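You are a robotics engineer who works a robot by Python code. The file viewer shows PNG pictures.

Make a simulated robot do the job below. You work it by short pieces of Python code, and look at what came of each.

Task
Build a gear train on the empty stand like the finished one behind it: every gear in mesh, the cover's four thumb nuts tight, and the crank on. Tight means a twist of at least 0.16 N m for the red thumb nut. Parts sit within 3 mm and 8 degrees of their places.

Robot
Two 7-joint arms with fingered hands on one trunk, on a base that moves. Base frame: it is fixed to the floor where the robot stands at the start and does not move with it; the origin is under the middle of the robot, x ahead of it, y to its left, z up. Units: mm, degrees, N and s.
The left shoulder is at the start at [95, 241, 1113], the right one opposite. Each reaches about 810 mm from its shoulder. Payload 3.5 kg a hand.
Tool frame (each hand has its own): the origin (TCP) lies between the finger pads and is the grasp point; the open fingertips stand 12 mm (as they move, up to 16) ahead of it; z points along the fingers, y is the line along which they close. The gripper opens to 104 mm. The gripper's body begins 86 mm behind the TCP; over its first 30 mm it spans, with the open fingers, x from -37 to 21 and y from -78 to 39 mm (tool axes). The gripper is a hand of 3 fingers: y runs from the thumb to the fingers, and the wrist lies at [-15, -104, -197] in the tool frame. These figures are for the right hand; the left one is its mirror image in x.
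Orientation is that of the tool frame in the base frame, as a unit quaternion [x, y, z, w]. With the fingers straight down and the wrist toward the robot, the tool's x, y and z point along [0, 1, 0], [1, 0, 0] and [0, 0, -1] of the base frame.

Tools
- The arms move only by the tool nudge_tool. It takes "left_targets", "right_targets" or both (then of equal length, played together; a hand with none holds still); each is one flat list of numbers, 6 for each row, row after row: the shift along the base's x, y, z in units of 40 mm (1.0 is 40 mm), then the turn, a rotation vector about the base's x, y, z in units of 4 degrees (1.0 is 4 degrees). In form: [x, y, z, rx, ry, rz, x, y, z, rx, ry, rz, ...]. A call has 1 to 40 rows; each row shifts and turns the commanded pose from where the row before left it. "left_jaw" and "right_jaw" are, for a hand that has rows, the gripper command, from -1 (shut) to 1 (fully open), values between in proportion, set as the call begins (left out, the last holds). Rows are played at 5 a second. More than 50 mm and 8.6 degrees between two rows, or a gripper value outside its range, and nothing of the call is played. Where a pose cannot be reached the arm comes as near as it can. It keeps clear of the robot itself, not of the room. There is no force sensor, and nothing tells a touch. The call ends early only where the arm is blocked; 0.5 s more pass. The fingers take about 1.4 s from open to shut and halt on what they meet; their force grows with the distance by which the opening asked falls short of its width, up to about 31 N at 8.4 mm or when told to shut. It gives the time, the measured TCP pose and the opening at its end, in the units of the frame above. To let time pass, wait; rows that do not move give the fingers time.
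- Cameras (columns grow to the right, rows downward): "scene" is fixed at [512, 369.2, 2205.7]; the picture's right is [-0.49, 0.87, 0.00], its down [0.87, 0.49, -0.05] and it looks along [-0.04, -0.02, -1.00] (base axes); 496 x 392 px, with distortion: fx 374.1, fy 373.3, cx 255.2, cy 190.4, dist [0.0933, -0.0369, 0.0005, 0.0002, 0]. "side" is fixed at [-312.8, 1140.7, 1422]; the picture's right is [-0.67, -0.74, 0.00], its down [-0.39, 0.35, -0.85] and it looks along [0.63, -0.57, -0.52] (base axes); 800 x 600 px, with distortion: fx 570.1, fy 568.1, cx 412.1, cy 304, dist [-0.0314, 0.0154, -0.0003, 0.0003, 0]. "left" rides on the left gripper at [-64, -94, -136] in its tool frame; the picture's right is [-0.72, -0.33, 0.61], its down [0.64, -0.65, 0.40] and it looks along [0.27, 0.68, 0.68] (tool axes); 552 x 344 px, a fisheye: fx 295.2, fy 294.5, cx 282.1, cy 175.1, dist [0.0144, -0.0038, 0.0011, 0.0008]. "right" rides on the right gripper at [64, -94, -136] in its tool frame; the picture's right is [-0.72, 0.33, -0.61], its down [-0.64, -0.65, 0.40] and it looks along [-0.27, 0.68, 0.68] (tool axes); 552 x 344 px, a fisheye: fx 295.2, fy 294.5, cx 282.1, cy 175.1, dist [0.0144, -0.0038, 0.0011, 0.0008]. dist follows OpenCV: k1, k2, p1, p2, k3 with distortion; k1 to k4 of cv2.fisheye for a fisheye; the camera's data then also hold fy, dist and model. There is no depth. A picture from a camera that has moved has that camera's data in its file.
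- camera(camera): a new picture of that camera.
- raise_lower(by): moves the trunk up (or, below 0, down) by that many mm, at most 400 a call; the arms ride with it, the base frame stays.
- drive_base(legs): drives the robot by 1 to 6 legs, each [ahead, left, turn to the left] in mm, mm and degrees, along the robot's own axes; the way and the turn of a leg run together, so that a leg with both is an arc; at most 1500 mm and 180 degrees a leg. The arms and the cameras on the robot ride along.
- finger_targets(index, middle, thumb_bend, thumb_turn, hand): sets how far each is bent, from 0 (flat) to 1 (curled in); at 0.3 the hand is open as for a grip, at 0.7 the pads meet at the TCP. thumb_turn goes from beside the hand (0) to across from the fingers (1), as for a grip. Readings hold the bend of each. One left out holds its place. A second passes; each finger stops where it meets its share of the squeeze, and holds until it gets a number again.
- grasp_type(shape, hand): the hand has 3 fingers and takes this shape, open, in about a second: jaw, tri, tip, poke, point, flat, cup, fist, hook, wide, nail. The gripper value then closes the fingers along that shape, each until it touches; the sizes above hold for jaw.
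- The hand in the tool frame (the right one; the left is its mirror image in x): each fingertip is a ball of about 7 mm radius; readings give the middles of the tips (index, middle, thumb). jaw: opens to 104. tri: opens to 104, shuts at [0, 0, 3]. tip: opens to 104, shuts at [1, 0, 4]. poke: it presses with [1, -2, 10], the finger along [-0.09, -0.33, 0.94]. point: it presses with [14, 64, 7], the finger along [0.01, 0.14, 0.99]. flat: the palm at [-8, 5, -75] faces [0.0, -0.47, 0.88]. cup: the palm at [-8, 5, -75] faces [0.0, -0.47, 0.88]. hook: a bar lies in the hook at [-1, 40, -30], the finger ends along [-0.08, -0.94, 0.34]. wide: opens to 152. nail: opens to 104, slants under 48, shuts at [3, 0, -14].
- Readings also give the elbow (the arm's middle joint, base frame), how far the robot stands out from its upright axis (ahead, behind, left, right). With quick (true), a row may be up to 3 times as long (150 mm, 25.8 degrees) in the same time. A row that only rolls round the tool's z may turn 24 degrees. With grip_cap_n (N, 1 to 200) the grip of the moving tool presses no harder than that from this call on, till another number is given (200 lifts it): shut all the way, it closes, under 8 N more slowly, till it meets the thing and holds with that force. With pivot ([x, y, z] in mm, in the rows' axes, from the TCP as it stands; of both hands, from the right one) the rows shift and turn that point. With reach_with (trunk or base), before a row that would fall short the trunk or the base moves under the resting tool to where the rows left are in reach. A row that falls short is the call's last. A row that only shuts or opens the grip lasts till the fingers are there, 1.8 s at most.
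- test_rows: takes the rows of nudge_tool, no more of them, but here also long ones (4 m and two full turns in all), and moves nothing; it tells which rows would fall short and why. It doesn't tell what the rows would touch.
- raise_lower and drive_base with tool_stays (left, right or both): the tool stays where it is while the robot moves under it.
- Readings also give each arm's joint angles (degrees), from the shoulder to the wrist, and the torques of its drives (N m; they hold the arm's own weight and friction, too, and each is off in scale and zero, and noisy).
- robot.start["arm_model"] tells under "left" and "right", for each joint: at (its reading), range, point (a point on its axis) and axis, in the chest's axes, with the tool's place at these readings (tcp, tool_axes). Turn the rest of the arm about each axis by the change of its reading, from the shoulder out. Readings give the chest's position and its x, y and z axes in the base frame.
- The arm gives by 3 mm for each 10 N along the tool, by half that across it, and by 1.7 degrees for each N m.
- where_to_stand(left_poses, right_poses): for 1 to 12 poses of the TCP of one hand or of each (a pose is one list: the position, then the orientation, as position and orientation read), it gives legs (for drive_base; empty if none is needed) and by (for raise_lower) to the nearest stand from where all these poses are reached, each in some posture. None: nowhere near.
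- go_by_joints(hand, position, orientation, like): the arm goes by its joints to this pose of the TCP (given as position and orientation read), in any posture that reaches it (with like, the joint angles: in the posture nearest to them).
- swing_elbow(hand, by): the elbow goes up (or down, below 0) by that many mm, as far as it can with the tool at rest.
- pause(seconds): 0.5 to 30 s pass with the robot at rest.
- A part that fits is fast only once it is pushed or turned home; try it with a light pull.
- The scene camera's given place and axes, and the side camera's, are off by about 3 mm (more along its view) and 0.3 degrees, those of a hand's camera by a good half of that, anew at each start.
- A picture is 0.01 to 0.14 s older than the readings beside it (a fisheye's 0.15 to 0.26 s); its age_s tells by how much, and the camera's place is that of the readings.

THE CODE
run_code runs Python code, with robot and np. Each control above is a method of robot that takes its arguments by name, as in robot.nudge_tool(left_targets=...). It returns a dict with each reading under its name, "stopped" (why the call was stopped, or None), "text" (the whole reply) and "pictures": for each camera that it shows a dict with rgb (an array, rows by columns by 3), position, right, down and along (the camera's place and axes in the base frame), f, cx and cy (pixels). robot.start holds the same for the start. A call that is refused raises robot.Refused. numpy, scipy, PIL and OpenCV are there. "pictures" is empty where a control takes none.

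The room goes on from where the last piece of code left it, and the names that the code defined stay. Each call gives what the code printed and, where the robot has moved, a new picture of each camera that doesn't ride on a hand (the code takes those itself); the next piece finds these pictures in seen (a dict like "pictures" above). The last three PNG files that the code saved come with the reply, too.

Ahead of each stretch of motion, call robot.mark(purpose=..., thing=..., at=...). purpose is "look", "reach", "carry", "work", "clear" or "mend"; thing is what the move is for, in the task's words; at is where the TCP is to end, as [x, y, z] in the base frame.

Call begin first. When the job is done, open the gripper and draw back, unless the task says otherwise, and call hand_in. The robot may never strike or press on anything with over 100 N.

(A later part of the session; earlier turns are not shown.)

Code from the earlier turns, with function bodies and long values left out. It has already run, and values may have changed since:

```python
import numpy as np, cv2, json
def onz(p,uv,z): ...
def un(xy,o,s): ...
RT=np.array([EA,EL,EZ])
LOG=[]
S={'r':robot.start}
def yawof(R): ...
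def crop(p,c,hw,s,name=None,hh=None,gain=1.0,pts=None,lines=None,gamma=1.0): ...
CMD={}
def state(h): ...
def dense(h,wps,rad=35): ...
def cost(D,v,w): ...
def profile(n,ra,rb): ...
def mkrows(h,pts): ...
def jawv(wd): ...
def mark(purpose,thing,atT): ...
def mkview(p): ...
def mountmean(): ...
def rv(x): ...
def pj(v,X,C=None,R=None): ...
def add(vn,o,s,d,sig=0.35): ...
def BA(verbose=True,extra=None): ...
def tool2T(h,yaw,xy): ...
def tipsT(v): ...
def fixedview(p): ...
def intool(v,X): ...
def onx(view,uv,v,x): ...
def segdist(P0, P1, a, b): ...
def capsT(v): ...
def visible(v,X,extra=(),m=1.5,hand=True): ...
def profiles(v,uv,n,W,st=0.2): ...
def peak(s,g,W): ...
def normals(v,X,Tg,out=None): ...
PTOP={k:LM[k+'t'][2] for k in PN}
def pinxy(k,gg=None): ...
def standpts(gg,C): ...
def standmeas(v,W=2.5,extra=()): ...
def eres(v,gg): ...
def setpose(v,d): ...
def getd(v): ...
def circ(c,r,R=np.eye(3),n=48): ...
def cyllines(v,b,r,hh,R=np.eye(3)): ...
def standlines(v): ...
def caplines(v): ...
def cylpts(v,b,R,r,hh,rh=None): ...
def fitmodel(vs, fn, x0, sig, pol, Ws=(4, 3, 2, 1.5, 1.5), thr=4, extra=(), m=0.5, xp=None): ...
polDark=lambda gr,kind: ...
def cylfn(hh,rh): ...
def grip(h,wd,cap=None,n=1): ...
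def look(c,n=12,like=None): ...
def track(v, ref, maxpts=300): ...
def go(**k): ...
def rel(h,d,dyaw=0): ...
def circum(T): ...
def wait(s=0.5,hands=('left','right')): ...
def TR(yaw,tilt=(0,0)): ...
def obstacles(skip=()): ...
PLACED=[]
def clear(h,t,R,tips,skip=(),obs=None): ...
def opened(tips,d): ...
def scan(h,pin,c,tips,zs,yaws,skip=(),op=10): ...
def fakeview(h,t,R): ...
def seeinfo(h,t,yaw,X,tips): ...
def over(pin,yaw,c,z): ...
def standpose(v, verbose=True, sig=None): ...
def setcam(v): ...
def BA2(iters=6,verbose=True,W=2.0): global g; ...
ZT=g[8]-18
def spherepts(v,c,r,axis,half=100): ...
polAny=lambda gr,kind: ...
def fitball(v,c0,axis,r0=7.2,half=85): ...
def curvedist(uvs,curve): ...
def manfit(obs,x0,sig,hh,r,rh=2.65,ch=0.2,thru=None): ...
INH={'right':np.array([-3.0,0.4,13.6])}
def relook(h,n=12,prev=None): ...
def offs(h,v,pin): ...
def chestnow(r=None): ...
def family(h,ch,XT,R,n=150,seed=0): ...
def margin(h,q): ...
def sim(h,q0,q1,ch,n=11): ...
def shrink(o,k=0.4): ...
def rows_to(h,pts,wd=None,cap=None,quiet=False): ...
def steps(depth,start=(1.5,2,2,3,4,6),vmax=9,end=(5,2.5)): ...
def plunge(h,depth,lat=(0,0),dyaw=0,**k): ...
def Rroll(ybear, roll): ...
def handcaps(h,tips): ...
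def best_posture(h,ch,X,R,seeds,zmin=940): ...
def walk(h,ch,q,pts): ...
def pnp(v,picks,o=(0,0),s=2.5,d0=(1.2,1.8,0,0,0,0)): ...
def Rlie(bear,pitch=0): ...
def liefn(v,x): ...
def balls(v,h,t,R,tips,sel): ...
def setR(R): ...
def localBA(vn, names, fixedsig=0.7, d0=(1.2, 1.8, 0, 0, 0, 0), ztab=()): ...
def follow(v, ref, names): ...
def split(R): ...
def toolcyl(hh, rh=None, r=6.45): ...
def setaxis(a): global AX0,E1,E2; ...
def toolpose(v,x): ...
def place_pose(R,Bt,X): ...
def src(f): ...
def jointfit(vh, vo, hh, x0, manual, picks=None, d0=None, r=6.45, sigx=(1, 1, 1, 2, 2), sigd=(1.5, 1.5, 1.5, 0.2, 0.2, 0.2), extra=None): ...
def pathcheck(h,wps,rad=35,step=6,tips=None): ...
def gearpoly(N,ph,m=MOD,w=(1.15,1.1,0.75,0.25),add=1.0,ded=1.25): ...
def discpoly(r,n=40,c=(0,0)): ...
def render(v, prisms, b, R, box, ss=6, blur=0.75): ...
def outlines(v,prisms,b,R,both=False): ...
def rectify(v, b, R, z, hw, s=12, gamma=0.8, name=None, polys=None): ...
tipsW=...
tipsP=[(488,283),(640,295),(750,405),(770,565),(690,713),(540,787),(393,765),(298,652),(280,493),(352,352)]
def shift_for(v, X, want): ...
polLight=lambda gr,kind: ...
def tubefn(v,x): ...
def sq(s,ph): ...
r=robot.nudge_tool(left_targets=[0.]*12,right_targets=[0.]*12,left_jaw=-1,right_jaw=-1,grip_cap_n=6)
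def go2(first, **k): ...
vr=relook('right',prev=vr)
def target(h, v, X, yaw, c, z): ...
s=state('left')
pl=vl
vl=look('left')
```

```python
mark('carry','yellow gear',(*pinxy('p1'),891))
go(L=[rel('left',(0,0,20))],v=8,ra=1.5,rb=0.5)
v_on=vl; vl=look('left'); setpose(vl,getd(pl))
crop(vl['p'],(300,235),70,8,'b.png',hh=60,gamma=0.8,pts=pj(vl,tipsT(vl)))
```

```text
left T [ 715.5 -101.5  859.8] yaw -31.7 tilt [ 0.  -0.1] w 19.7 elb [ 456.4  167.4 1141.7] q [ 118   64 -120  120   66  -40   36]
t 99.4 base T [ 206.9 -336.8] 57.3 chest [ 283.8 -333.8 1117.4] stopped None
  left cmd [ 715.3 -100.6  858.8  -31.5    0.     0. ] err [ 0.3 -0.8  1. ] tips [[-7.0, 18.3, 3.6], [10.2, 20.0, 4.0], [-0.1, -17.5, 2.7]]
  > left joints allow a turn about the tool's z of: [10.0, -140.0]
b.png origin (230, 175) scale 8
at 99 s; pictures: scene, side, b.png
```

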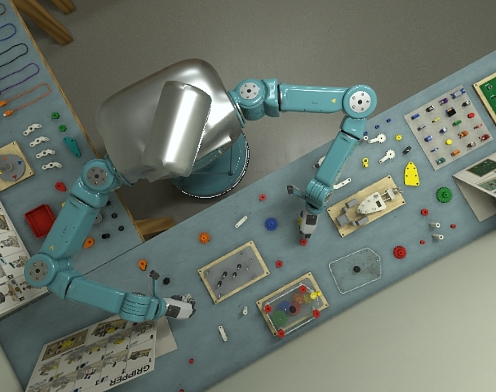

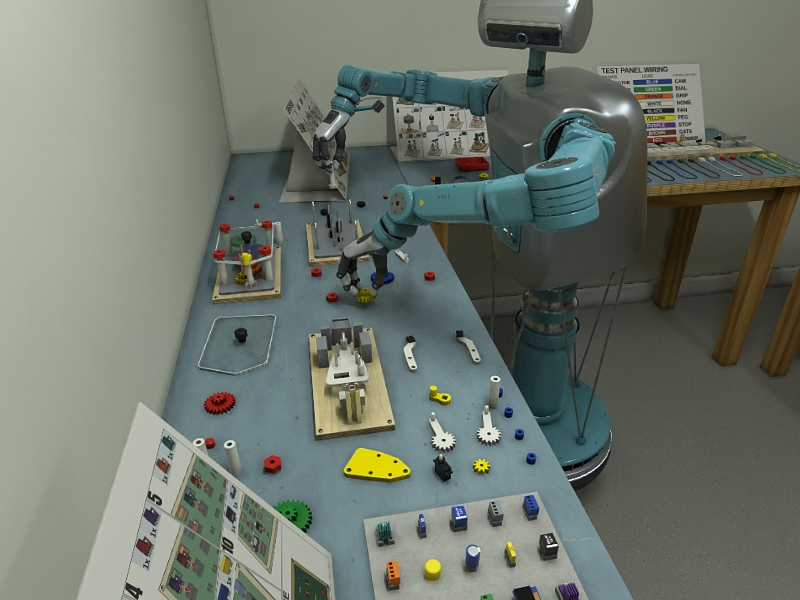

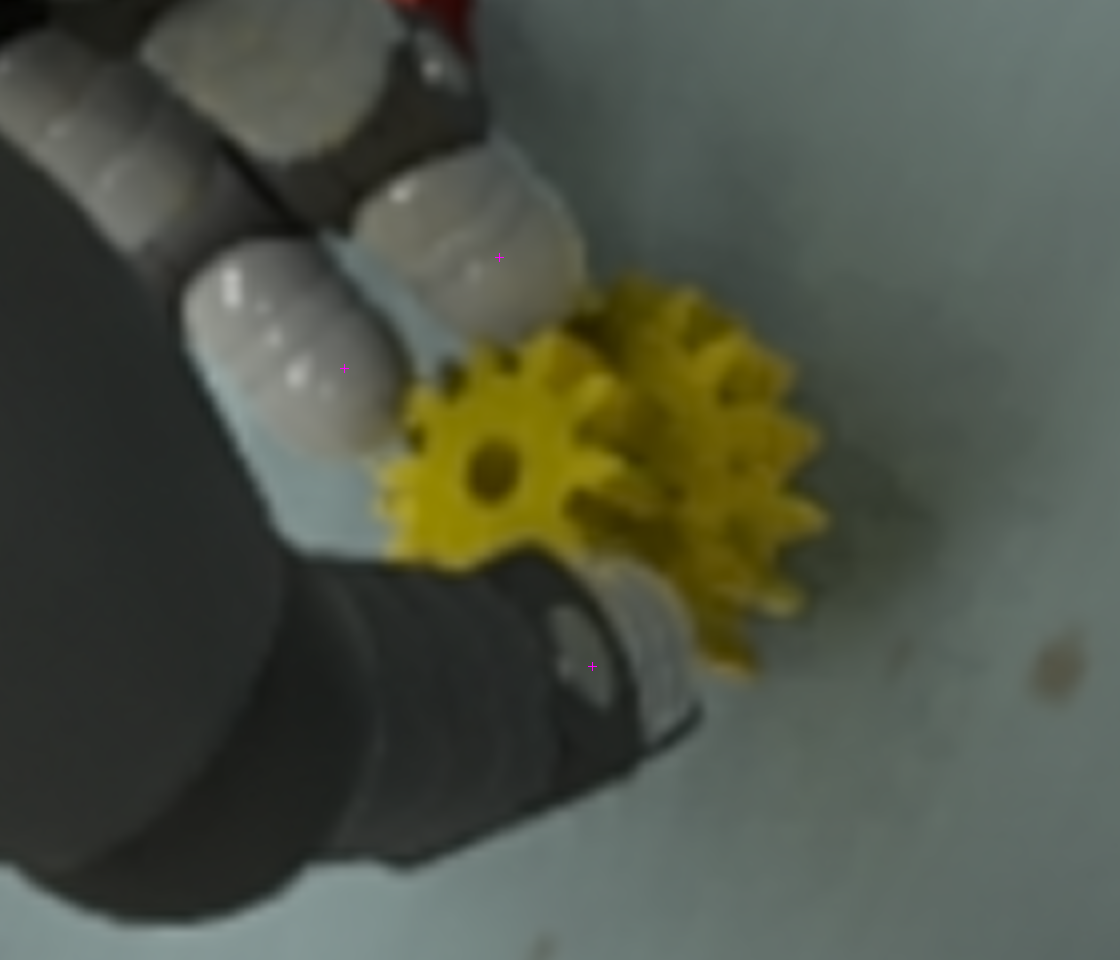

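```python
NT={'yellow':18,'orange':20,'red':22,'blue':24,'green':26}
def gearprisms(N,pw,pp): return [(gearpoly(N,pw),0,8),(gearpoly(10,pp),8,17)]
def pixrays(v,box):
    x0,y0,w,h=box; U=np.stack(np.meshgrid(np.arange(x0,x0+w),np.arange(y0,y0+h)),-1).reshape(-1,2).astype(float)
    x=(U[:,0]-v['cx'])/v['f']; y=(U[:,1]-v['cy'])/v['fy']; rd=np.hypot(x,y)+1e-9; th=rd.copy(); d=v['dist']
    for _ in range(5): t2=th*th; th=rd/(1+t2*(d[0]+t2*(d[1]+t2*(d[2]+t2*d[3]))))
    return np.c_[x/rd*np.sin(th),y/rd*np.sin(th),np.cos(th)]@v['R']
def silfit(vs,model,x0,sig,xp=None,pts=(),verbose=True,m=1.0,occ=(),blur=0.85,light=False,steps=None,its=2):
    # model(x)->(prisms,b,R); silhouettes against a smooth background, by a colour mix in which the part is black
    x0=np.array(x0,float); sig=np.array(sig,float); xp=x0.copy() if xp is None else np.array(xp,float); x=x0.copy()
    for it in range(its):
        pr,b,R=model(x); data=[]
        for v in vs:
            P=np.concatenate(outlines(v,pr,b,R)+[pj(v,b+np.c_[p,np.full(len(p),z0)]@R.T) for p,z0,z1 in pr]); H,W=v['p']['rgb'].shape[:2]
            lo=np.maximum(np.floor(P.min(0))-7,1).astype(int); hi=np.minimum(np.ceil(P.max(0))+7,[W-1,H-1]).astype(int); box=(lo[0],lo[1],hi[0]-lo[0],hi[1]-lo[1])
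            im=v['p']['img'][lo[1]:hi[1],lo[0]:hi[0]].astype(np.float32); cov=render(v,pr,b,R,box,blur=blur)
            D=pixrays(v,box); X=v['C']+D*(np.linalg.norm(b-v['C'])+15)
            ok=visible(v,X,list(occ)+list(v.get('occ2',[])),m=m).reshape(cov.shape)
            cg=np.median(im[(cov>0.98)&ok],0); cb=np.median(im[(cov<0.02)&ok],0)
            if light: f=255-im.mean(2); f=f-np.percentile(f[(cov>0.9)&ok],50)
            else:
                u=cg/np.linalg.norm(cg); w=cb-(cb@u)*u; f=im@w/np.linalg.norm(w)
            wt=((cov<0.15)&ok).astype(np.float32); bg=cv2.GaussianBlur(f*wt,(0,0),2.5)/(cv2.GaussianBlur(wt*(1-cov),(0,0),2.5)+1e-4)
            band=ok&(cv2.dilate(cov,np.ones((3,3)))>0.1)&(cv2.erode(cov,np.ones((3,3)))<0.9)&(cv2.GaussianBlur(wt,(0,0),2.5)>0.03)&(bg>0.25*np.median(bg[wt>0]))
            data.append((v,box,np.clip(1-f/np.maximum(bg,1),-0.3,1.3),band))
        def res(x):
            pr,b,R=model(x); e=np.concatenate([(render(v,pr,b,R,box,blur=blur)-al)[band] for v,box,al,band in data])/0.15
            out=[e/(1+e**2/2)**0.25*0.5]
            for v,Xl,uv,s in pts: out.append((pj(v,b+R@np.array(Xl,float))[0]-uv)/s)
            return np.r_[np.concatenate(out),(x-xp)/sig]
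        st=np.array(steps if steps is not None else [0.15,0.15,0.15,0.5,0.5,0.5,1.0][:len(x)])
        for k in range(5):
            r0=res(x); J=np.array([(res(x+st[i]*np.eye(len(x))[i])-res(x-st[i]*np.eye(len(x))[i]))/(2*st[i]) for i in range(len(x))]).T
            dx=-np.linalg.lstsq(J,r0,rcond=None)[0]; x=x+dx
            if np.max(np.abs(dx/st))<0.1: break
    sd=np.sqrt(np.diag(np.linalg.inv(J.T@J)))
    if verbose:
        with np.printoptions(precision=2): print('fit',x,'+-',sd,'n',[int(d[3].sum()) for d in data],'rms %.2f'%np.sqrt(np.mean(r0**2)))
    SF['data']=data; return x
SF={}
def gmodel(N): return lambda x:(gearprisms(N,x[5],x[6]),x[:3],rv([x[3],x[4],0]))
def holeuv(v,X,rad=2.6):
    # centroid of the dark bore near the projection of X
    c=pj(v,X)[0]; rp=rad*v['f']/np.linalg.norm(X-v['C']); im=v['p']['img'].mean(2)
    for _ in range(4):
        x0,y0=int(c[0])-12,int(c[1])-12; sub=im[y0:y0+25,x0:x0+25]; U,Vv=np.meshgrid(np.arange(x0,x0+25),np.arange(y0,y0+25)); d=np.hypot(U-c[0],Vv-c[1])
        hi=np.median(sub[(d>rp+1)&(d<rp+2.5)]); lo=np.median(sub[d<rp*0.6]); w=np.clip((hi-sub)/(hi-lo)*1.6-0.3,0,1)*(d<rp+1.5); c=np.array([(w*U).sum(),(w*Vv).sum()])/w.sum()
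    return c
x=silfit([pl],gmodel(18),np.r_[717.3,-100,ZT,0,0,7,-12],[2,2,0.05,0.05,0.05,5,8]); pr_,b,R=gmodel(18)(x); print(holeuv(pl,b+[0,0,17]),pj(pl,b+[0,0,17]))
crop(pl['p'],(305,235),40,12,'a.png',hh=35,gamma=0.8,lines=outlines(pl,pr_,b,R,True))
b0=vl['t']+vl['Rt']@[1.2,1.3,19.8]; h=holeuv(vl,onz(vl,un((493,470),(230,175),8),b0[2]+17))
x=silfit([vl],gmodel(18),np.r_[b0,0,0,x[5],x[6]],[2,2,0.5,3,3,5,8],pts=[(vl,(0,0,17),h,0.25)]); pr_,b,R=gmodel(18)(x); print(intool(vl,b),intool(vl,b+17*R[:,2]))
crop(vl['p'],(305,235),40,12,'b.png',hh=35,gamma=0.8,lines=outlines(vl,pr_,b,R,True)); xY=x
```

```text
fit [716.87 -99.94 819.65  -0.     0.01   7.32  -9.7 ] +- [0.08 0.05 0.05 0.05 0.05 0.19 0.66] n [781] rms 0.48
[293.2 235.3] [[293.6 235.9]]
a.png origin (265, 200) scale 12
fit [ 719.01 -100.43  839.7     0.25    2.82    5.09   -7.99] +- [0.29 0.09 0.33 0.52 0.77 0.31 1.12] n [581] rms 0.49
[ 1.1  1.8 20.9] [1.6 2.5 3.9]
b.png origin (265, 200) scale 12
at 99 s; pictures: a.png, b.png
```

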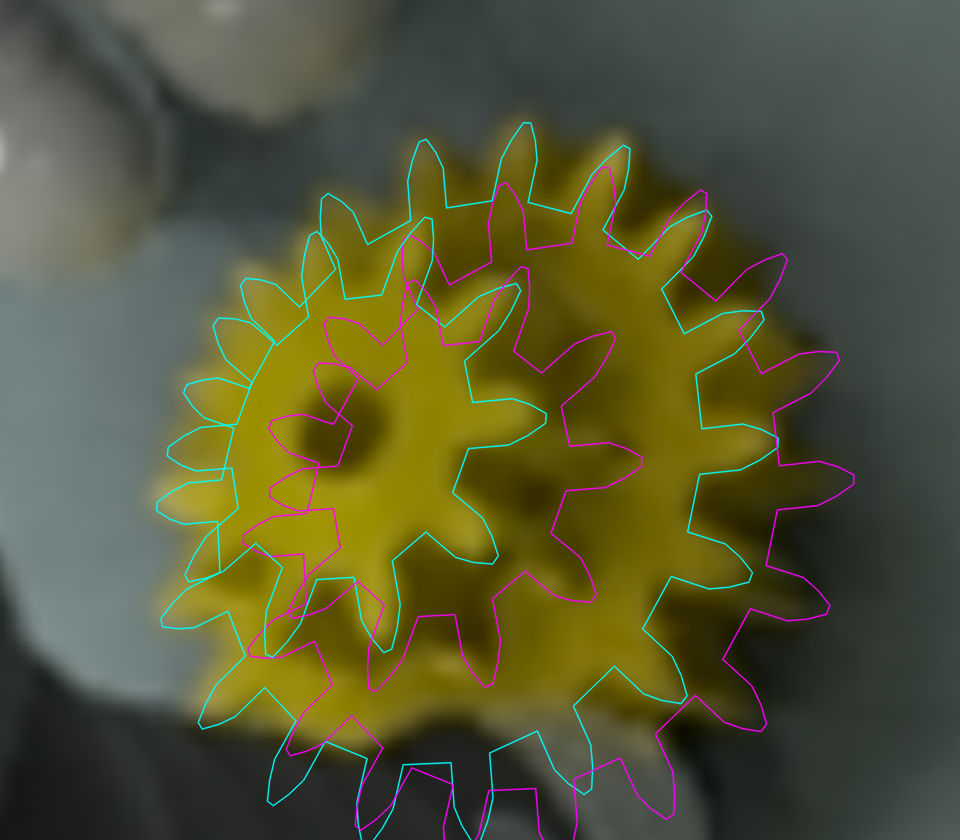

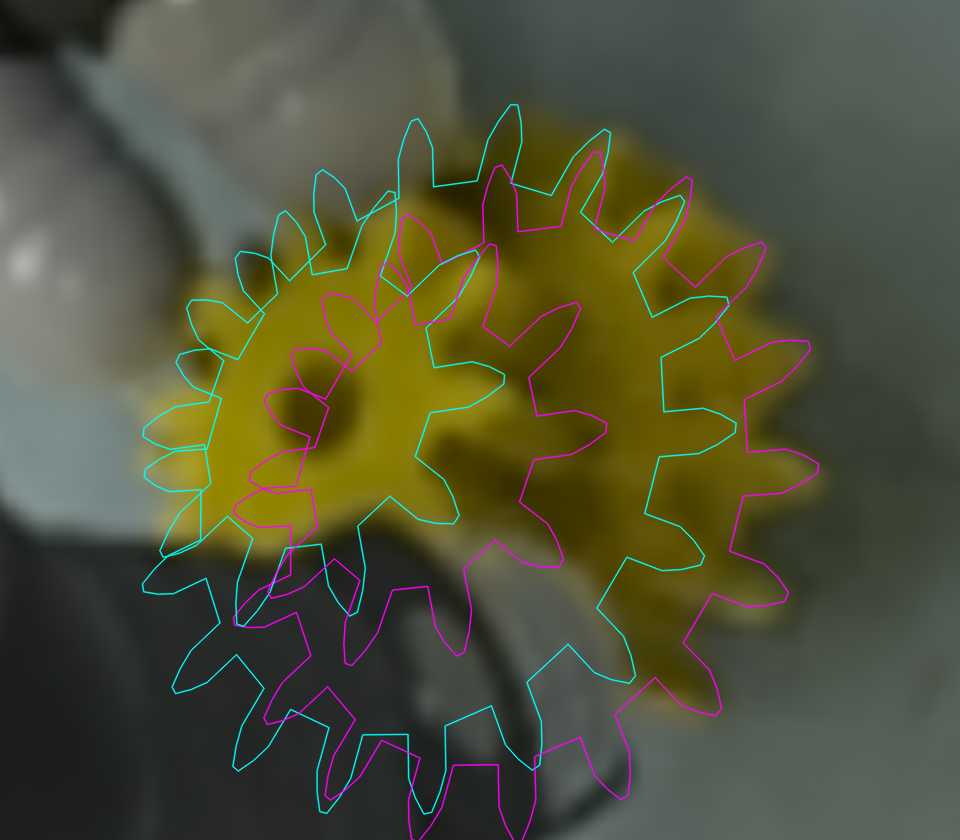

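```python
INH['left']=np.array([1.1,1.7,20.6]); tipsL=S['r']['left_fingertips']
scan('left','p1',INH['left'][:2],tipsL,[905,898,892,885],[-60,-55,-50,-45,-40,-35],op=8)
tl=np.r_[pinxy('p1')-(TR(-47)@np.r_[INH['left'][:2],0])[:2]-[2.2,2.2],895.7+7+20.6-0.6]
Lw=[(717,-108,930,-33),(*(tl[:2]+[-3,25]),940,-46),(*tl,-47)]
go(L=Lw,v=36,rb=3.5)
vl=look('left'); setpose(vl,np.array([1.3,2.4,0.5,0,0,0])); b=vl['t']+vl['Rt']@INH['left']; vl['occ']=[(b+[0,0,4],b+[0,0,5],22)]; standpose(vl,sig=np.array([2.5]*3+[0.25]*3))
occr=vr['occ']; vr=look('right'); setpose(vr,np.array([2.5,3,-0.5,0,0,0.15])); vr['occ']=[(vr['t'],vr['t']-[0,0,57],13)]+vl['occ']; standpose(vr,sig=np.array([2.5]*3+[0.25]*3))
b=vl['t']+vl['Rt']@INH['left']; h=holeuv(vl,b+[0,0,17]); dy=-47+31.5
x=silfit([vl,vr],gmodel(18),np.r_[b,0,0,xY[5]+dy,xY[6]+dy],[2,2,1,3,3,5,8],pts=[(vl,(0,0,17),h,0.25)]); pr_,b,R=gmodel(18)(x); print(intool(vl,b),pinxy('p1')-b[:2],b[2]-PTOP['p1'])
crop(vl['p'],(305,235),50,10,'b.png',hh=40,gamma=0.8,lines=outlines(vl,pr_,b,R,True)+standlines(vl))
crop(vr['p'],pj(vr,b)[0],40,12,'a.png',hh=30,gamma=0.8,lines=outlines(vr,pr_,b,R,True)+standlines(vr))
```

```text
left p1 yaw -60 [(10.3, 'p2'), (8.8, 'p2'), (5.4, 'p0'), (-0.9, 'p0')]
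left p1 yaw -55 [(11.7, 'p2'), (10.3, 'p2'), (5.5, 'p0'), (-0.6, 'p0')]
left p1 yaw -50 [(13.2, 'p2'), (11.6, 'p0'), (6.0, 'p0'), (0.1, 'p0')]
left p1 yaw -45 [(11.7, 's2'), (10.8, 's2'), (6.8, 'p0'), (1.3, 'p0')]
left p1 yaw -40 [(9.5, 's2'), (7.7, 's2'), (7.5, 's2'), (2.7, 'p0')]
left p1 yaw -35 [(7.2, 's2'), (4.7, 's2'), (4.5, 's2'), (4.3, 'p0')]
left T [ 760.2 -352.9  921.7] yaw -47.0 tilt [0.1 0.2] w 19.5 elb [ 589.7  -19.7 1186.1] q [ 118   20 -110   95   83  -43   36]
t 102.2 base T [ 206.9 -336.8] 57.3 chest [ 284.1 -333.9 1117. ] stopped None
  left cmd [ 760.3 -352.4  922.7  -47.     0.     0. ] err [-0.1 -0.5 -1. ] tips [[-7.0, 18.3, 3.6], [10.2, 20.0, 4.0], [-0.1, -17.5, 2.7]]
  > left joints allow a turn about the tool's z of: [90.0, -130.0]
left stand fit [ 2.16  2.72  0.98  0.08  0.1  -0.08] +- [0.14 0.11 0.21] n 468 med 0.18 tcp [ 762.36 -350.17  922.68]
Traceback (most recent call last):
  File "code97", line 7, in <module>
    occr=vr['occ']; vr=look('right'); setpose(vr,np.array([2.5,3,-0.5,0,0,0.15])); vr['occ']=[(vr['t'],vr['t']-[0,0,57],13)]+vl['occ']; standpose(vr,sig=np.array([2.5]*3+[0.25]*3))
         ~~^^^^^^^
KeyError: 'occ'
at 102 s; pictures: scene, side
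```

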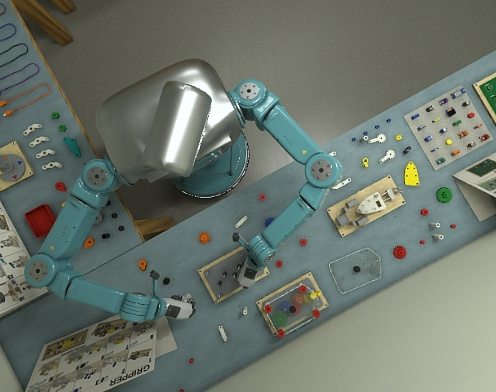

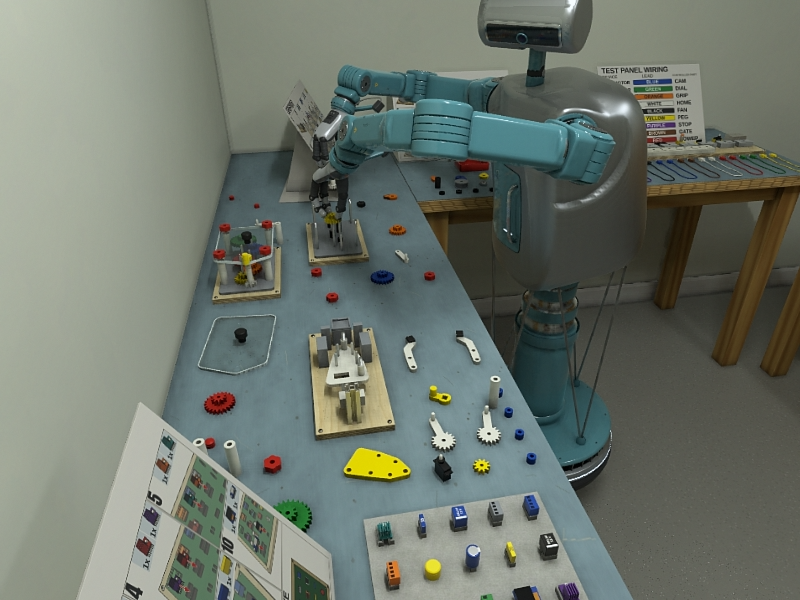

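```python
SG=np.array([2.5]*3+[0.25]*3)
vr=look('right'); setpose(vr,np.array([2.5,3,-0.5,0,0,0.15])); vr['occ']=[(vr['t'],vr['t']-[0,0,57],13)]+vl['occ']; standpose(vr,sig=SG)
b=vl['t']+vl['Rt']@INH['left']; h=holeuv(vl,b+[0,0,17]); dy=-47+31.5
x=silfit([vl,vr],gmodel(18),np.r_[b,0,0,xY[5]+dy,xY[6]+dy],[2,2,1,3,3,5,8],pts=[(vl,(0,0,17),h,0.25)]); pr_,b,R=gmodel(18)(x); print(intool(vl,b),pinxy('p1')-b[:2],b[2]-PTOP['p1'])
crop(vl['p'],(305,235),50,10,'b.png',hh=40,gamma=0.8,lines=outlines(vl,pr_,b,R,True)+standlines(vl))
crop(vr['p'],pj(vr,b)[0],40,12,'a.png',hh=30,gamma=0.8,lines=outlines(vr,pr_,b,R,True)+standlines(vr))
```

```text
right stand fit [ 2.    2.77 -0.48 -0.04  0.03  0.09] +- [0.2  0.18 0.54] n 498 med 0.12 tcp [ 750.71 -567.73  960.12]
fit [ 763.36 -350.34  903.07   -0.39    4.2   -12.32  -22.16] +- [0.13 0.08 0.12 0.45 0.59 0.31 1.1 ] n [581, 393] rms 0.44
[ 0.6  0.9 19.6] [ 1.1 -0.4] 7.407061711644815
b.png origin (255, 195) scale 10
a.png origin (127, 3) scale 12
at 102 s; pictures: b.png, a.png
```

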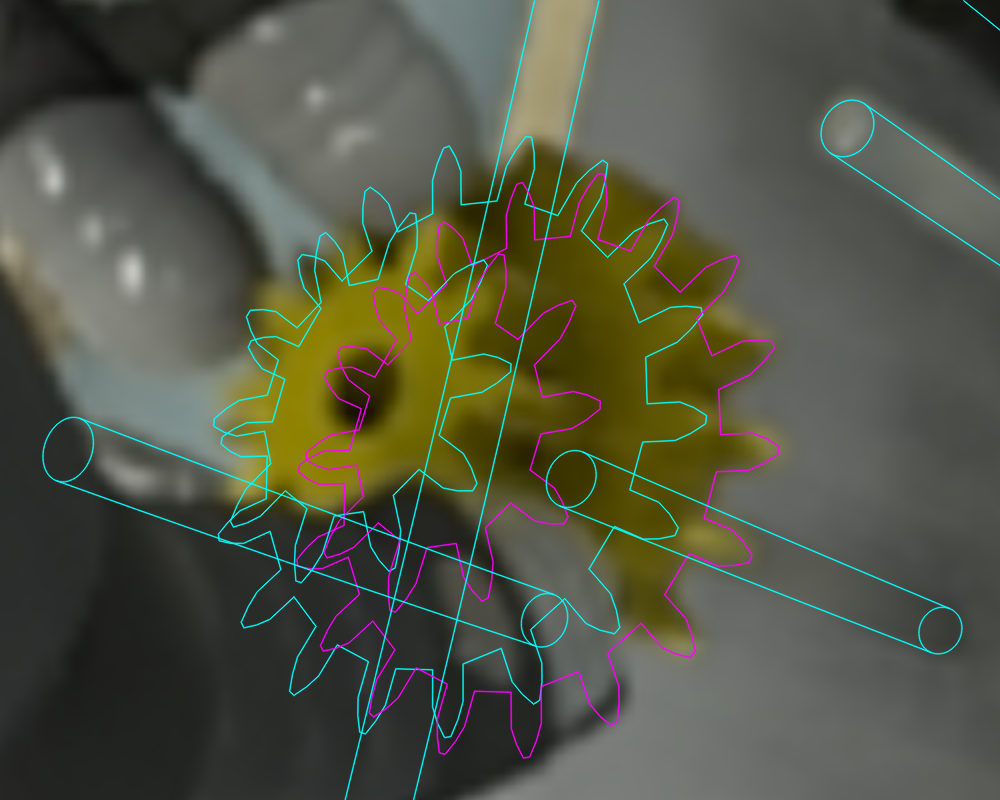

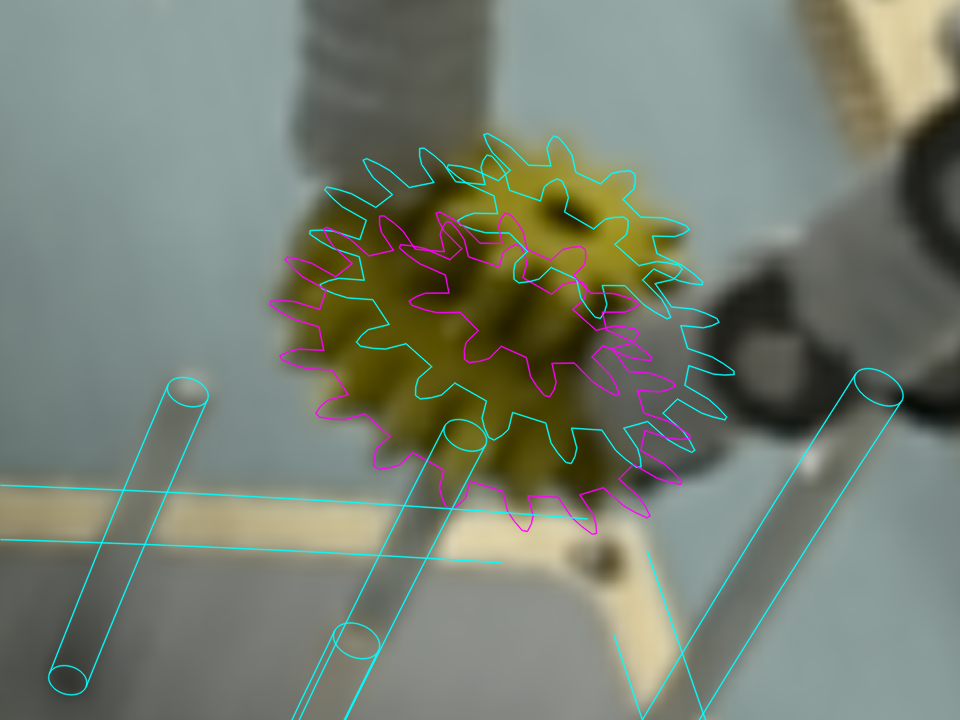

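```python
def repose(h,v,b,want,tilt=(0,0),dyaw=0,k=0.4):
    # command state that brings the part's point b to want while it turns by tilt (about a, l) and dyaw
    Q=rv([0,0,dyaw])@rv([tilt[0],tilt[1],0]); d=np.array(want,float)-b
    if k: d[:2]=shrink(d,k) if np.linalg.norm(d[:2])>1e-6 else 0
    tn=b+d+Q@(v['t']-b); Rn=RT.T@Q@RT@CMD[h][1]
    return np.r_[CMD[h][0]+tn-v['t'],setR(Rn)]
def ease(h,s1,fr,fz=None):
    s0=state(h); fz=fr if fz is None else fz; P=[s0+(s1-s0)*f for f in fr]
    for p,f in zip(P,fz): p[2]=s0[2]+(s1[2]-s0[2])*f
    return P
INH['left']=intool(vl,b); RIN={'left':vl['Rt'].T@R@rv([0,0,x[5]])}; dPH={'left':x[6]-x[5]}
s1=repose('left',vl,b,np.r_[pinxy('p1'),PTOP['p1']+2.3],tilt=(0.3,-3.4)); print(s1)
rows_to('left',ease('left',s1,[0.45,0.85,1],[0.3,0.7,1]))
def heldpose(h,v):
    b=v['t']+v['Rt']@INH[h]; R=v['Rt']@RIN[h]; z=R[:,2]; w=np.cross([0,0,1.],z); ph=np.degrees(np.arctan2(*(rv(-np.degrees(w))@R)[[1,0],0]))
    return np.r_[b,np.degrees(w[:2]),ph,ph+dPH.get(h,0)]
def relook2(h,prev,occ=()):
    v=look(h); setpose(v,getd(prev)); v['occ']=list(occ); return standpose(v,sig=SG)
def gocc(x,N): return [(x[:3]+[0,0,4],x[:3]+[0,0,5],N+4)]
vl=relook2('left',vl,gocc(x-[0,0,5,0,0,0,0],18)); x=heldpose('left',vl); print(x,pinxy('p1')-x[:2],x[2]-PTOP['p1'])
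vr=relook2('right',vr,[(vr['t'],vr['t']-[0,0,57],13)]+gocc(x,18))
h=holeuv(vl,x[:3]+[0,0,17]); x=silfit([vl,vr],gmodel(18),x,[1,1,0.6,2,2,3,5],pts=[(vl,(0,0,17),h,0.25)]); print(pinxy('p1')-x[:2],x[2]-PTOP['p1'])
```

```text
[ 759.9 -352.8  917.5  -47.     0.3   -3.4]
left T [ 759.3 -352.4  918.2] yaw -47.0 tilt [ 0.4 -3.5] w 19.5 elb [ 587.6  -20.1 1187.1] q [ 119   20 -111   99   75  -42   43]
t 103.3 base T [ 206.9 -336.8] 57.3 chest [ 284. -334. 1117.] stopped None
  left cmd [ 759.9 -352.8  917.5  -47.     0.3   -3.4] err [-0.6  0.4  0.7] tips [[-7.0, 18.3, 3.6], [10.2, 20.0, 4.0], [-0.1, -17.5, 2.7]]
left stand fit [ 3.    2.26 -0.77 -0.08  0.15 -0.12] +- [0.12 0.09 0.2 ] n 470 med 0.14 tcp [ 762.3  -350.14  917.43]
[ 764.6 -350.3  897.9   -0.3    0.5  -12.3  -22.1] [-0.  -0.4] 2.2650253752054823
right stand fit [ 2.06  3.23 -0.3  -0.04  0.02  0.08] +- [0.21 0.18 0.54] n 491 med 0.12 tcp [ 750.7  -567.55  960.3 ]
fit [ 765.04 -350.38  897.37    0.08    0.55  -11.96  -20.81] +- [0.12 0.09 0.12 0.46 0.57 0.32 1.11] n [585, 413] rms 0.43
[-0.5 -0.3] 1.7078772701378284
at 103 s; pictures: scene, side
```

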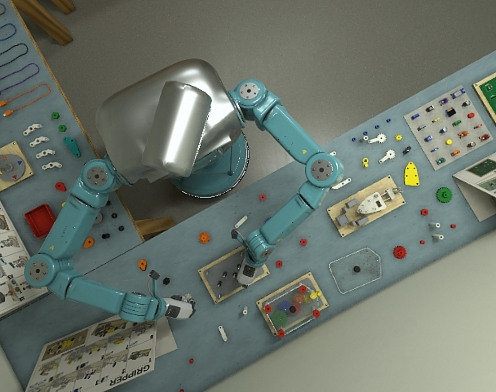

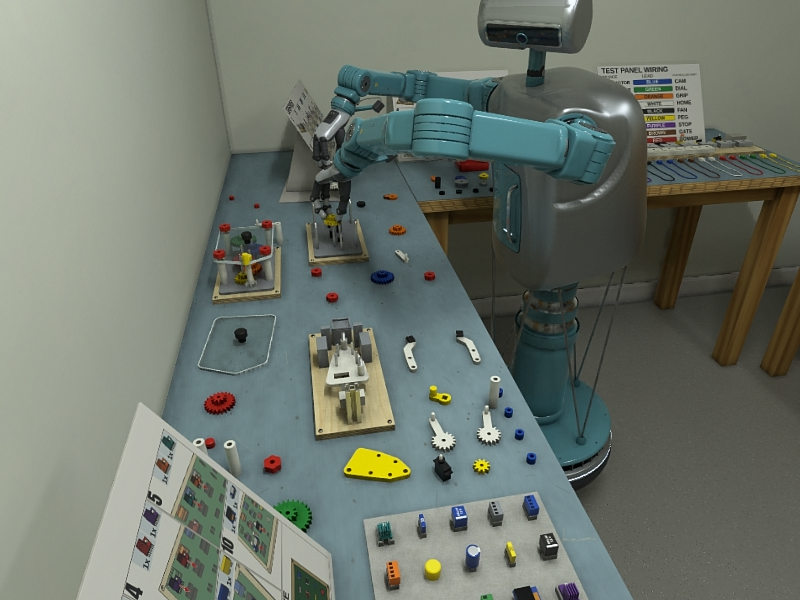

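```python
for dz in (15,20,24,28): print(dz,clear('left',vl['t']-[0,0,dz],vl['Rt'],opened(tipsL,9),skip=('p1',)))
plunge('left',25,lat=(-0.15,-0.2),start=(1.5,2,2,3,4),vmax=6,end=(3,))
vl=relook2('left',vl,gocc(x-[0,0,25,0,0,0,0],18)); x=heldpose('left',vl); print(x,pinxy('p1')-x[:2],x[2]-PTOP['p1'])
pr_,b,R=gmodel(18)(x); crop(vl['p'],(305,235),50,10,'b.png',hh=40,gamma=0.8,lines=outlines(vl,pr_,b,R)+standlines(vl))
```

```text
15 (12.8, 's2')
20 (10.5, 'p0')
24 (6.8, 'p0')
28 (3.3, 'p0')
left T [ 761.2 -352.5  892. ] yaw -46.9 tilt [ 0.3 -3.4] w 19.0 elb [ 591.1  -22.1 1173.2] q [ 116   19 -113   98   70  -40   45]
t 105.5 base T [ 206.8 -336.8] 57.3 chest [ 282.3 -333.9 1117.7] stopped None
  left cmd [ 759.8 -353.   892.5  -47.     0.3   -3.4] err [ 1.4  0.5 -0.5] tips [[-7.0, 18.3, 3.6], [10.8, 19.1, 4.0], [1.3, -15.9, 2.8]]
left stand fit [ 0.79  1.73  0.25 -0.02  0.06 -0.1 ] +- [0.08 0.06 0.18] n 431 med 0.16 tcp [ 762.02 -350.74  892.25]
[ 764.3 -350.9  872.7   -0.4    0.6  -12.3  -22.1] [0.2 0.2] -22.9215808060668
b.png origin (255, 195) scale 10
at 105 s; pictures: scene, side, b.png
```

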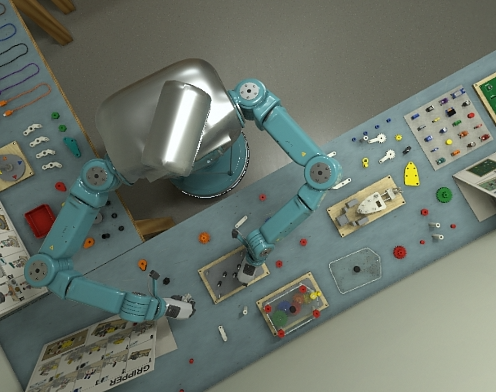

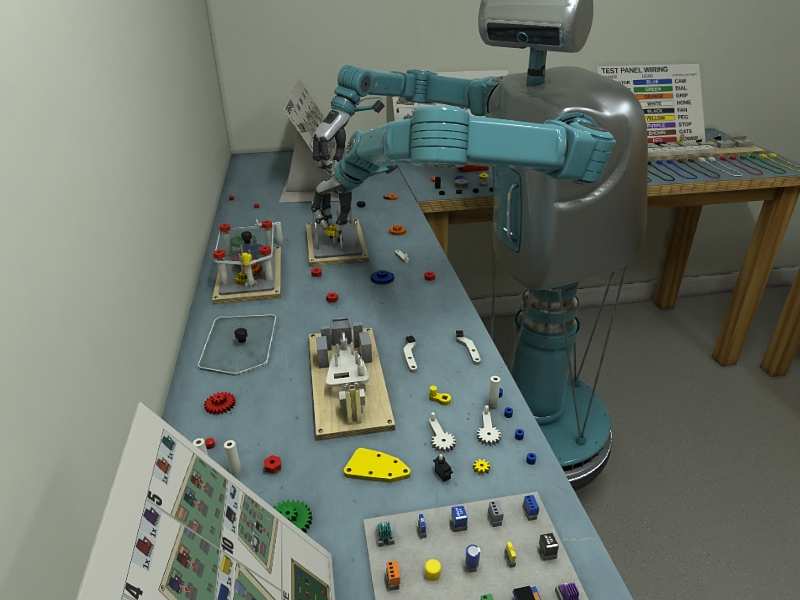

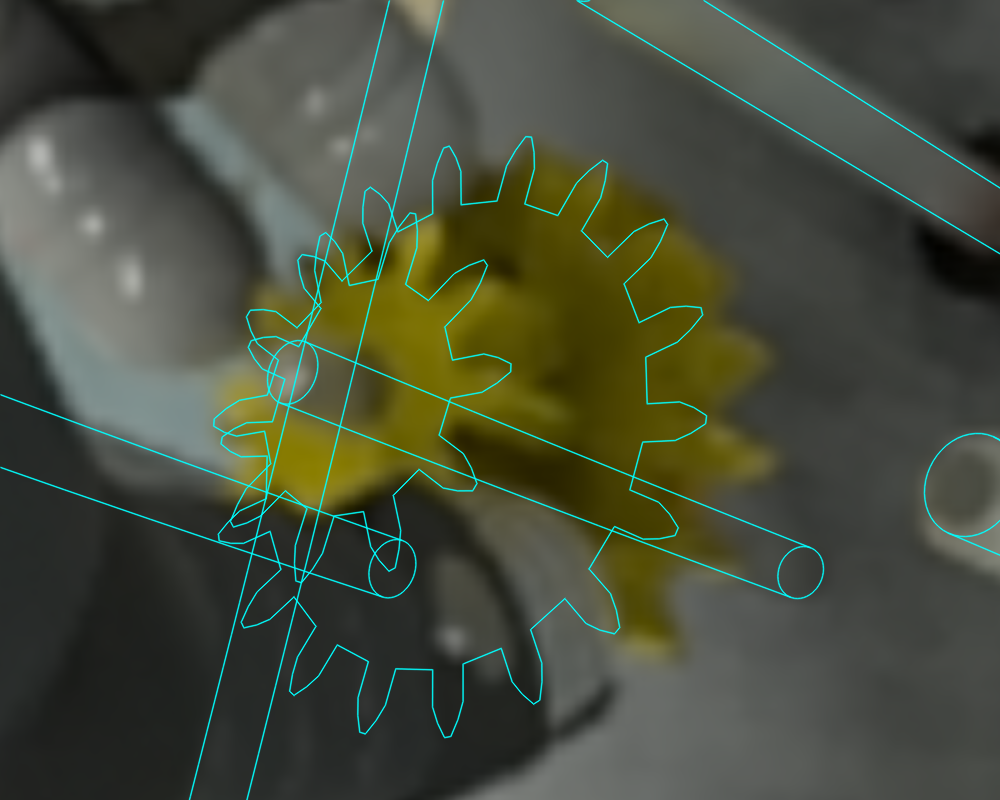

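```python
mark('clear','yellow gear',rel('left',(0,0,40)))
grip('left',29)
xs=np.r_[pinxy('p1'),837.7,0,0,x[5],x[6]]
vl=relook2('left',vl,gocc(xs,18))
xs=silfit([vl],gmodel(18),xs,[1,1,1,1,1,8,12],occ=[(np.r_[pinxy(k),838],np.r_[pinxy(k),PTOP[k]],2.5) for k in ('p0','s1')]); pr_,b,R=gmodel(18)(xs)
crop(vl['p'],pj(vl,b)[0],50,10,'b.png',hh=40,gamma=0.8,lines=outlines(vl,pr_,b,R))
tipsR=S['r']['right_fingertips']
scan('right','p0',[-2,0],tipsR,[905,894],range(-60,51,10),op=16)
```

```text
left T [ 761.2 -352.5  892.3] yaw -46.9 tilt [ 0.1 -3.4] w 28.5 elb [ 591.1  -22.1 1173.2] q [ 116   19 -113   98   70  -40   45]
t 106.3 base T [ 206.9 -336.8] 57.3 chest [ 282.5 -333.9 1117.7] stopped None
tips [[-6.2, 20.8, 4.3], [10.7, 21.5, 4.6], [0.0, -21.6, 3.1]] bend [0.59, 0.59, 0.59, 1.0]
left stand fit [ 0.69  1.74  0.    0.02  0.02 -0.13] +- [0.08 0.06 0.17] n 460 med 0.14 tcp [ 761.93 -350.74  892.3 ]
fit [ 766.94 -351.04  834.61   -0.47    1.89   -7.27  -20.63] +- [0.35 0.11 0.49 0.59 0.71 0.3  1.33] n [616] rms 0.61
b.png origin (284, 212) scale 10
right p0 yaw -60 [(5.8, 'p1'), (0.6, 'p1')]
right p0 yaw -50 [(4.8, 'p1'), (-2.1, 'p1')]
right p0 yaw -40 [(3.1, 'p1'), (-6.0, 'p1')]
right p0 yaw -30 [(2.7, 'p1'), (-5.8, 'p1')]
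right p0 yaw -20 [(3.6, 'p1'), (-2.5, 'p1')]
right p0 yaw -10 [(5.3, 'p1'), (1.5, 'p1')]
right p0 yaw 0 [(7.4, 'p1'), (4.6, 'p1')]
right p0 yaw 10 [(9.8, 'p1'), (7.4, 'p1')]
right p0 yaw 20 [(10.9, 'p1'), (5.0, 's1')]
right p0 yaw 30 [(9.2, 's1'), (2.7, 's1')]
right p0 yaw 40 [(9.1, 's1'), (2.5, 's1')]
right p0 yaw 50 [(10.6, 's1'), (4.5, 's1')]
at 106 s; pictures: scene, side, b.png
```

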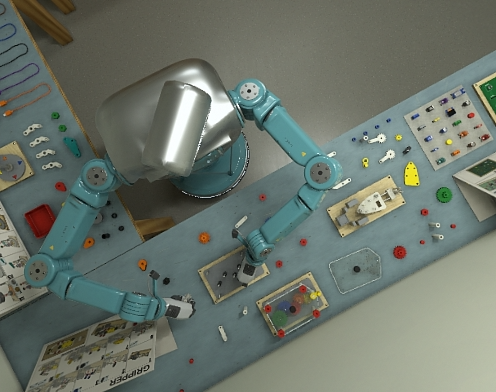

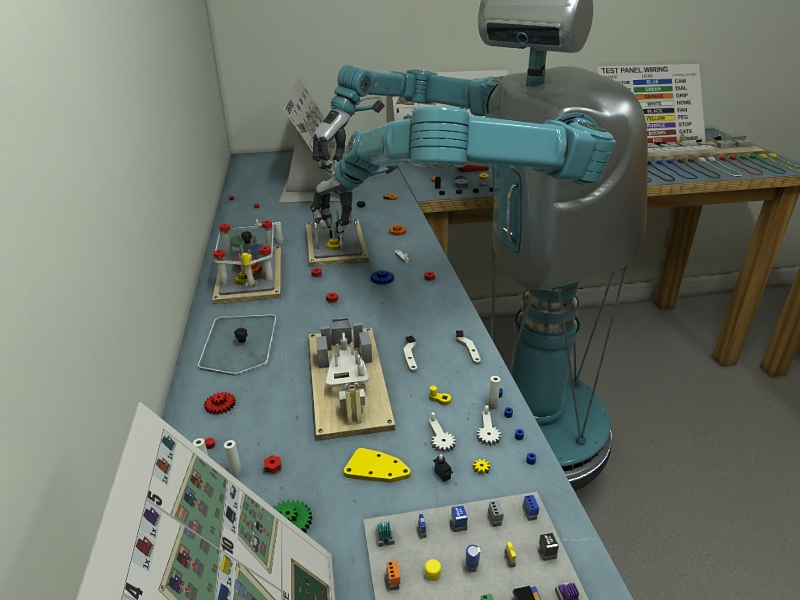

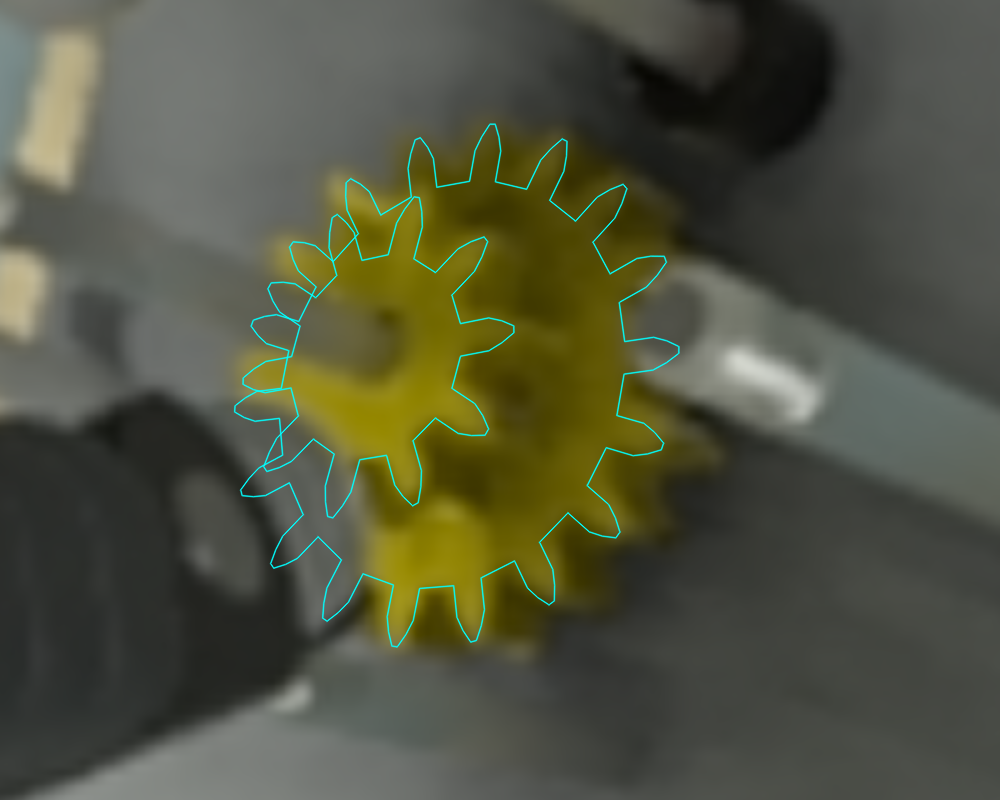

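```python
PLACED.append((np.r_[pinxy('p1'),838],np.r_[pinxy('p1'),843],12,'p1'))
pb=[p for p in LOG if p['cam']=='left' and abs(p['r']['time']-75.8)<0.05][0]; vb=mkview(pb); setpose(vb,np.array([2.14,2.53,2.22,-0.03,0.04,-0.19])); standpose(vb,sig=SG)
def gm2(x): return [(gearpoly(24,x[2],2.0,(x[5],x[6],x[6]*0.62,0.2),x[3],x[4]),0,8)],np.r_[x[:2],ZT],np.eye(3)
X=onz(vb,np.array([un(p,(378,236),10) for p in tipsW]),ZT+8); a=np.arctan2(X[:,1]+205.3,X[:,0]-670.3); ph=np.degrees(np.angle(np.exp(24j*a).sum()))/24
xb=silfit([vb],gm2,[670.3,-205.3,ph,0.9,1.25,1.4,1.2],[1,1,3,1,1,1,1],steps=[.15,.15,.4,.08,.08,.1,.1])
rectify(vb,np.r_[xb[:2],ZT],np.eye(3),8,29,s=16,name='a.png',polys=[gm2(xb)[0][0][0]])
X=onz(vb,np.array([un(p,(378,236),10) for p in tipsP]),ZT+17); a=np.arctan2(X[:,1]-xb[1],X[:,0]-xb[0]); php=np.degrees(np.angle(np.exp(10j*a).sum()))/10; print(php)
rectify(vb,np.r_[xb[:2],ZT],np.eye(3),17,15,s=24,name='b.png',polys=[gearpoly(10,php,2.0,(xb[5],xb[6],xb[6]*0.62,0.2),xb[3],xb[4])])
```

```text
left stand fit [ 2.14  2.53  2.22 -0.03  0.04 -0.19] +- [0.15 0.14 0.28] n 323 med 0.10 tcp [ 754.87 -227.19  839.32]
fit [ 670.43 -205.32   -6.51    0.9     1.19    1.56    1.16] +- [0.02 0.02 0.04 0.02 0.03 0.07 0.03] n [2348] rms 0.36
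-3.4223614880607633
at 106 s; pictures: a.png, b.png
```

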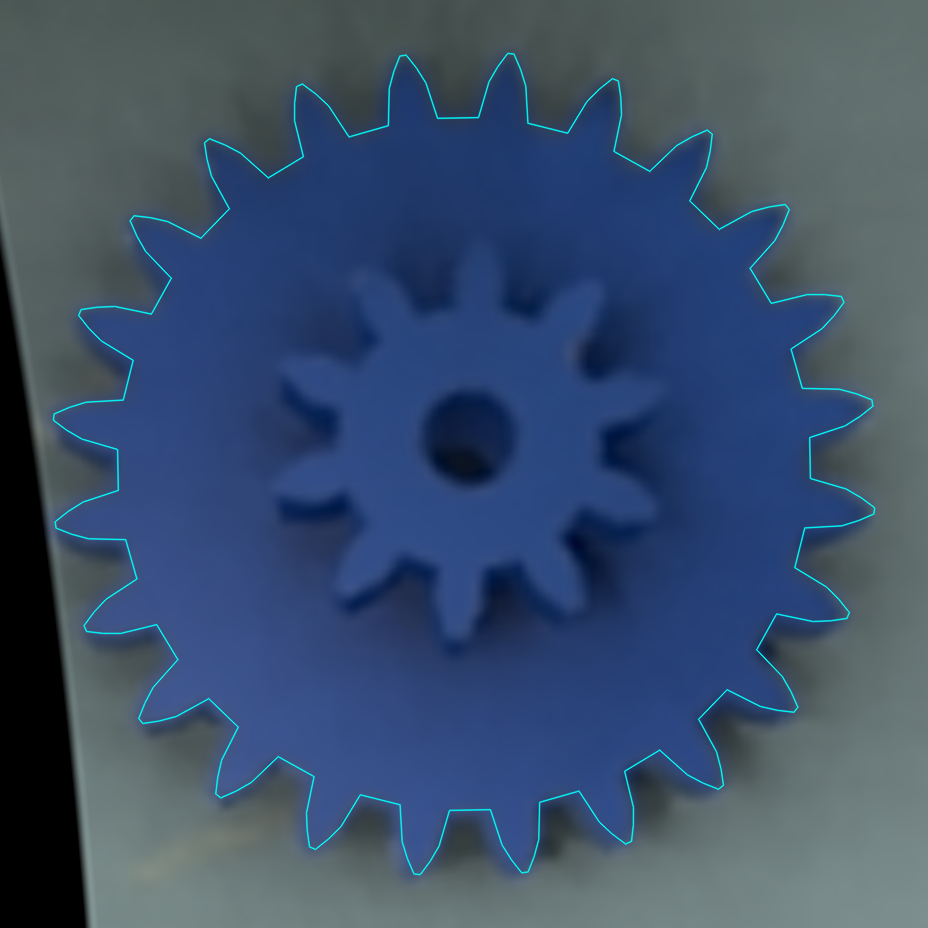

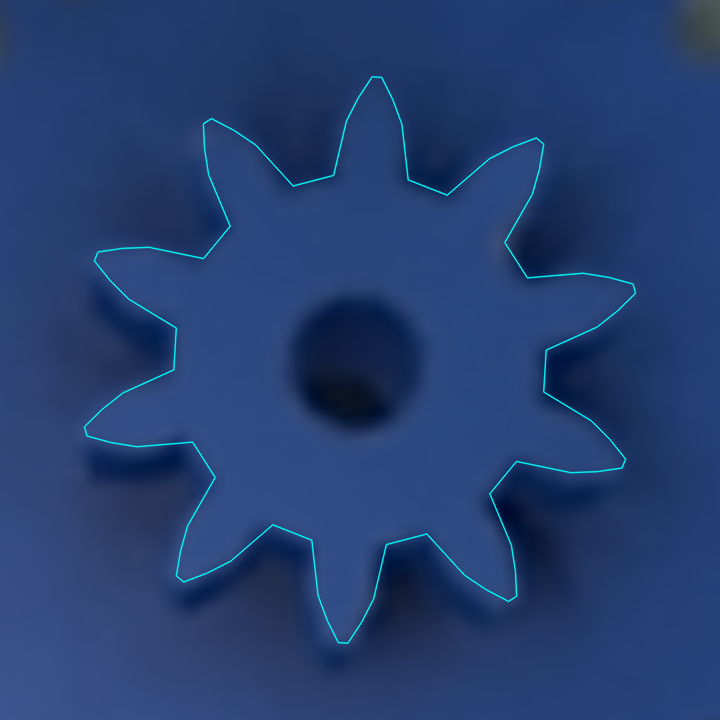

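```python
gearpoly.__defaults__=(2.0,(1.5,1.17,0.73,0.2),0.9,1.2)
for t,yaw in [((790,-200,905),-55),((790,-190,930),-65),((810,-200,930),-70),((820,-210,930),-80),((800,-200,900),-75)]:
    v=fakeview('left',np.array(t,float),TR(yaw)); print(t,yaw,np.round(v['C']),[np.round(pj(v,X)[0]).tolist() for X in (np.r_[pinxy('p0'),885],np.r_[pinxy('p0'),945],np.r_[pinxy('p0'),845],np.r_[pinxy('p2'),905],np.r_[pinxy('p2'),855])])
v=fakeview('right',np.r_[pinxy('p0'),940],TR(12)); print(v['C'])
xs=silfit([vl],gmodel(18),np.r_[pinxy('p1'),837.7,0,0,xs[5:]],[0.5,0.5,0.1,0.3,0.3,8,12],occ=[(np.r_[pinxy(k),838],np.r_[pinxy(k),PTOP[k]],2.5) for k in ('p0','s1')])
vr=relook2('right',vr,[(vr['t'],vr['t']-[0,0,57],13)]+gocc(xs,18))
crop(vr['p'],(255,240),50,11,'a.png',hh=38)
```

```text
(790, -200, 905) -55 [ 681. -160. 1042.] [[369.0, 76.0], [329.0, 21.0], [388.0, 105.0], [356.0, 21.0], [381.0, 59.0]]
(790, -190, 930) -65 [ 689. -132. 1067.] [[356.0, 90.0], [320.0, 45.0], [373.0, 114.0], [338.0, 43.0], [361.0, 75.0]]
(810, -200, 930) -70 [ 715. -133. 1067.] [[365.0, 90.0], [331.0, 43.0], [382.0, 115.0], [343.0, 45.0], [366.0, 77.0]]
(820, -210, 930) -80 [ 738. -128. 1067.] [[354.0, 95.0], [318.0, 50.0], [372.0, 119.0], [325.0, 55.0], [350.0, 85.0]]
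(800, -200, 900) -75 [ 711. -125. 1037.] [[327.0, 77.0], [284.0, 29.0], [349.0, 104.0], [303.0, 35.0], [331.0, 68.0]]
[ 643.5 -284.  1073.4]
fit [ 765.05 -350.59  837.69    0.03    0.13   -5.72  -19.36] +- [0.11 0.07 0.1  0.27 0.29 0.27 1.39] n [593] rms 0.59
right stand fit [ 1.94  3.01 -0.48 -0.04 -0.04  0.07] +- [0.23 0.17 0.53] n 465 med 0.12 tcp [ 750.56 -567.55  960.22]
a.png origin (205, 202) scale 11
at 106 s; pictures: a.png
```

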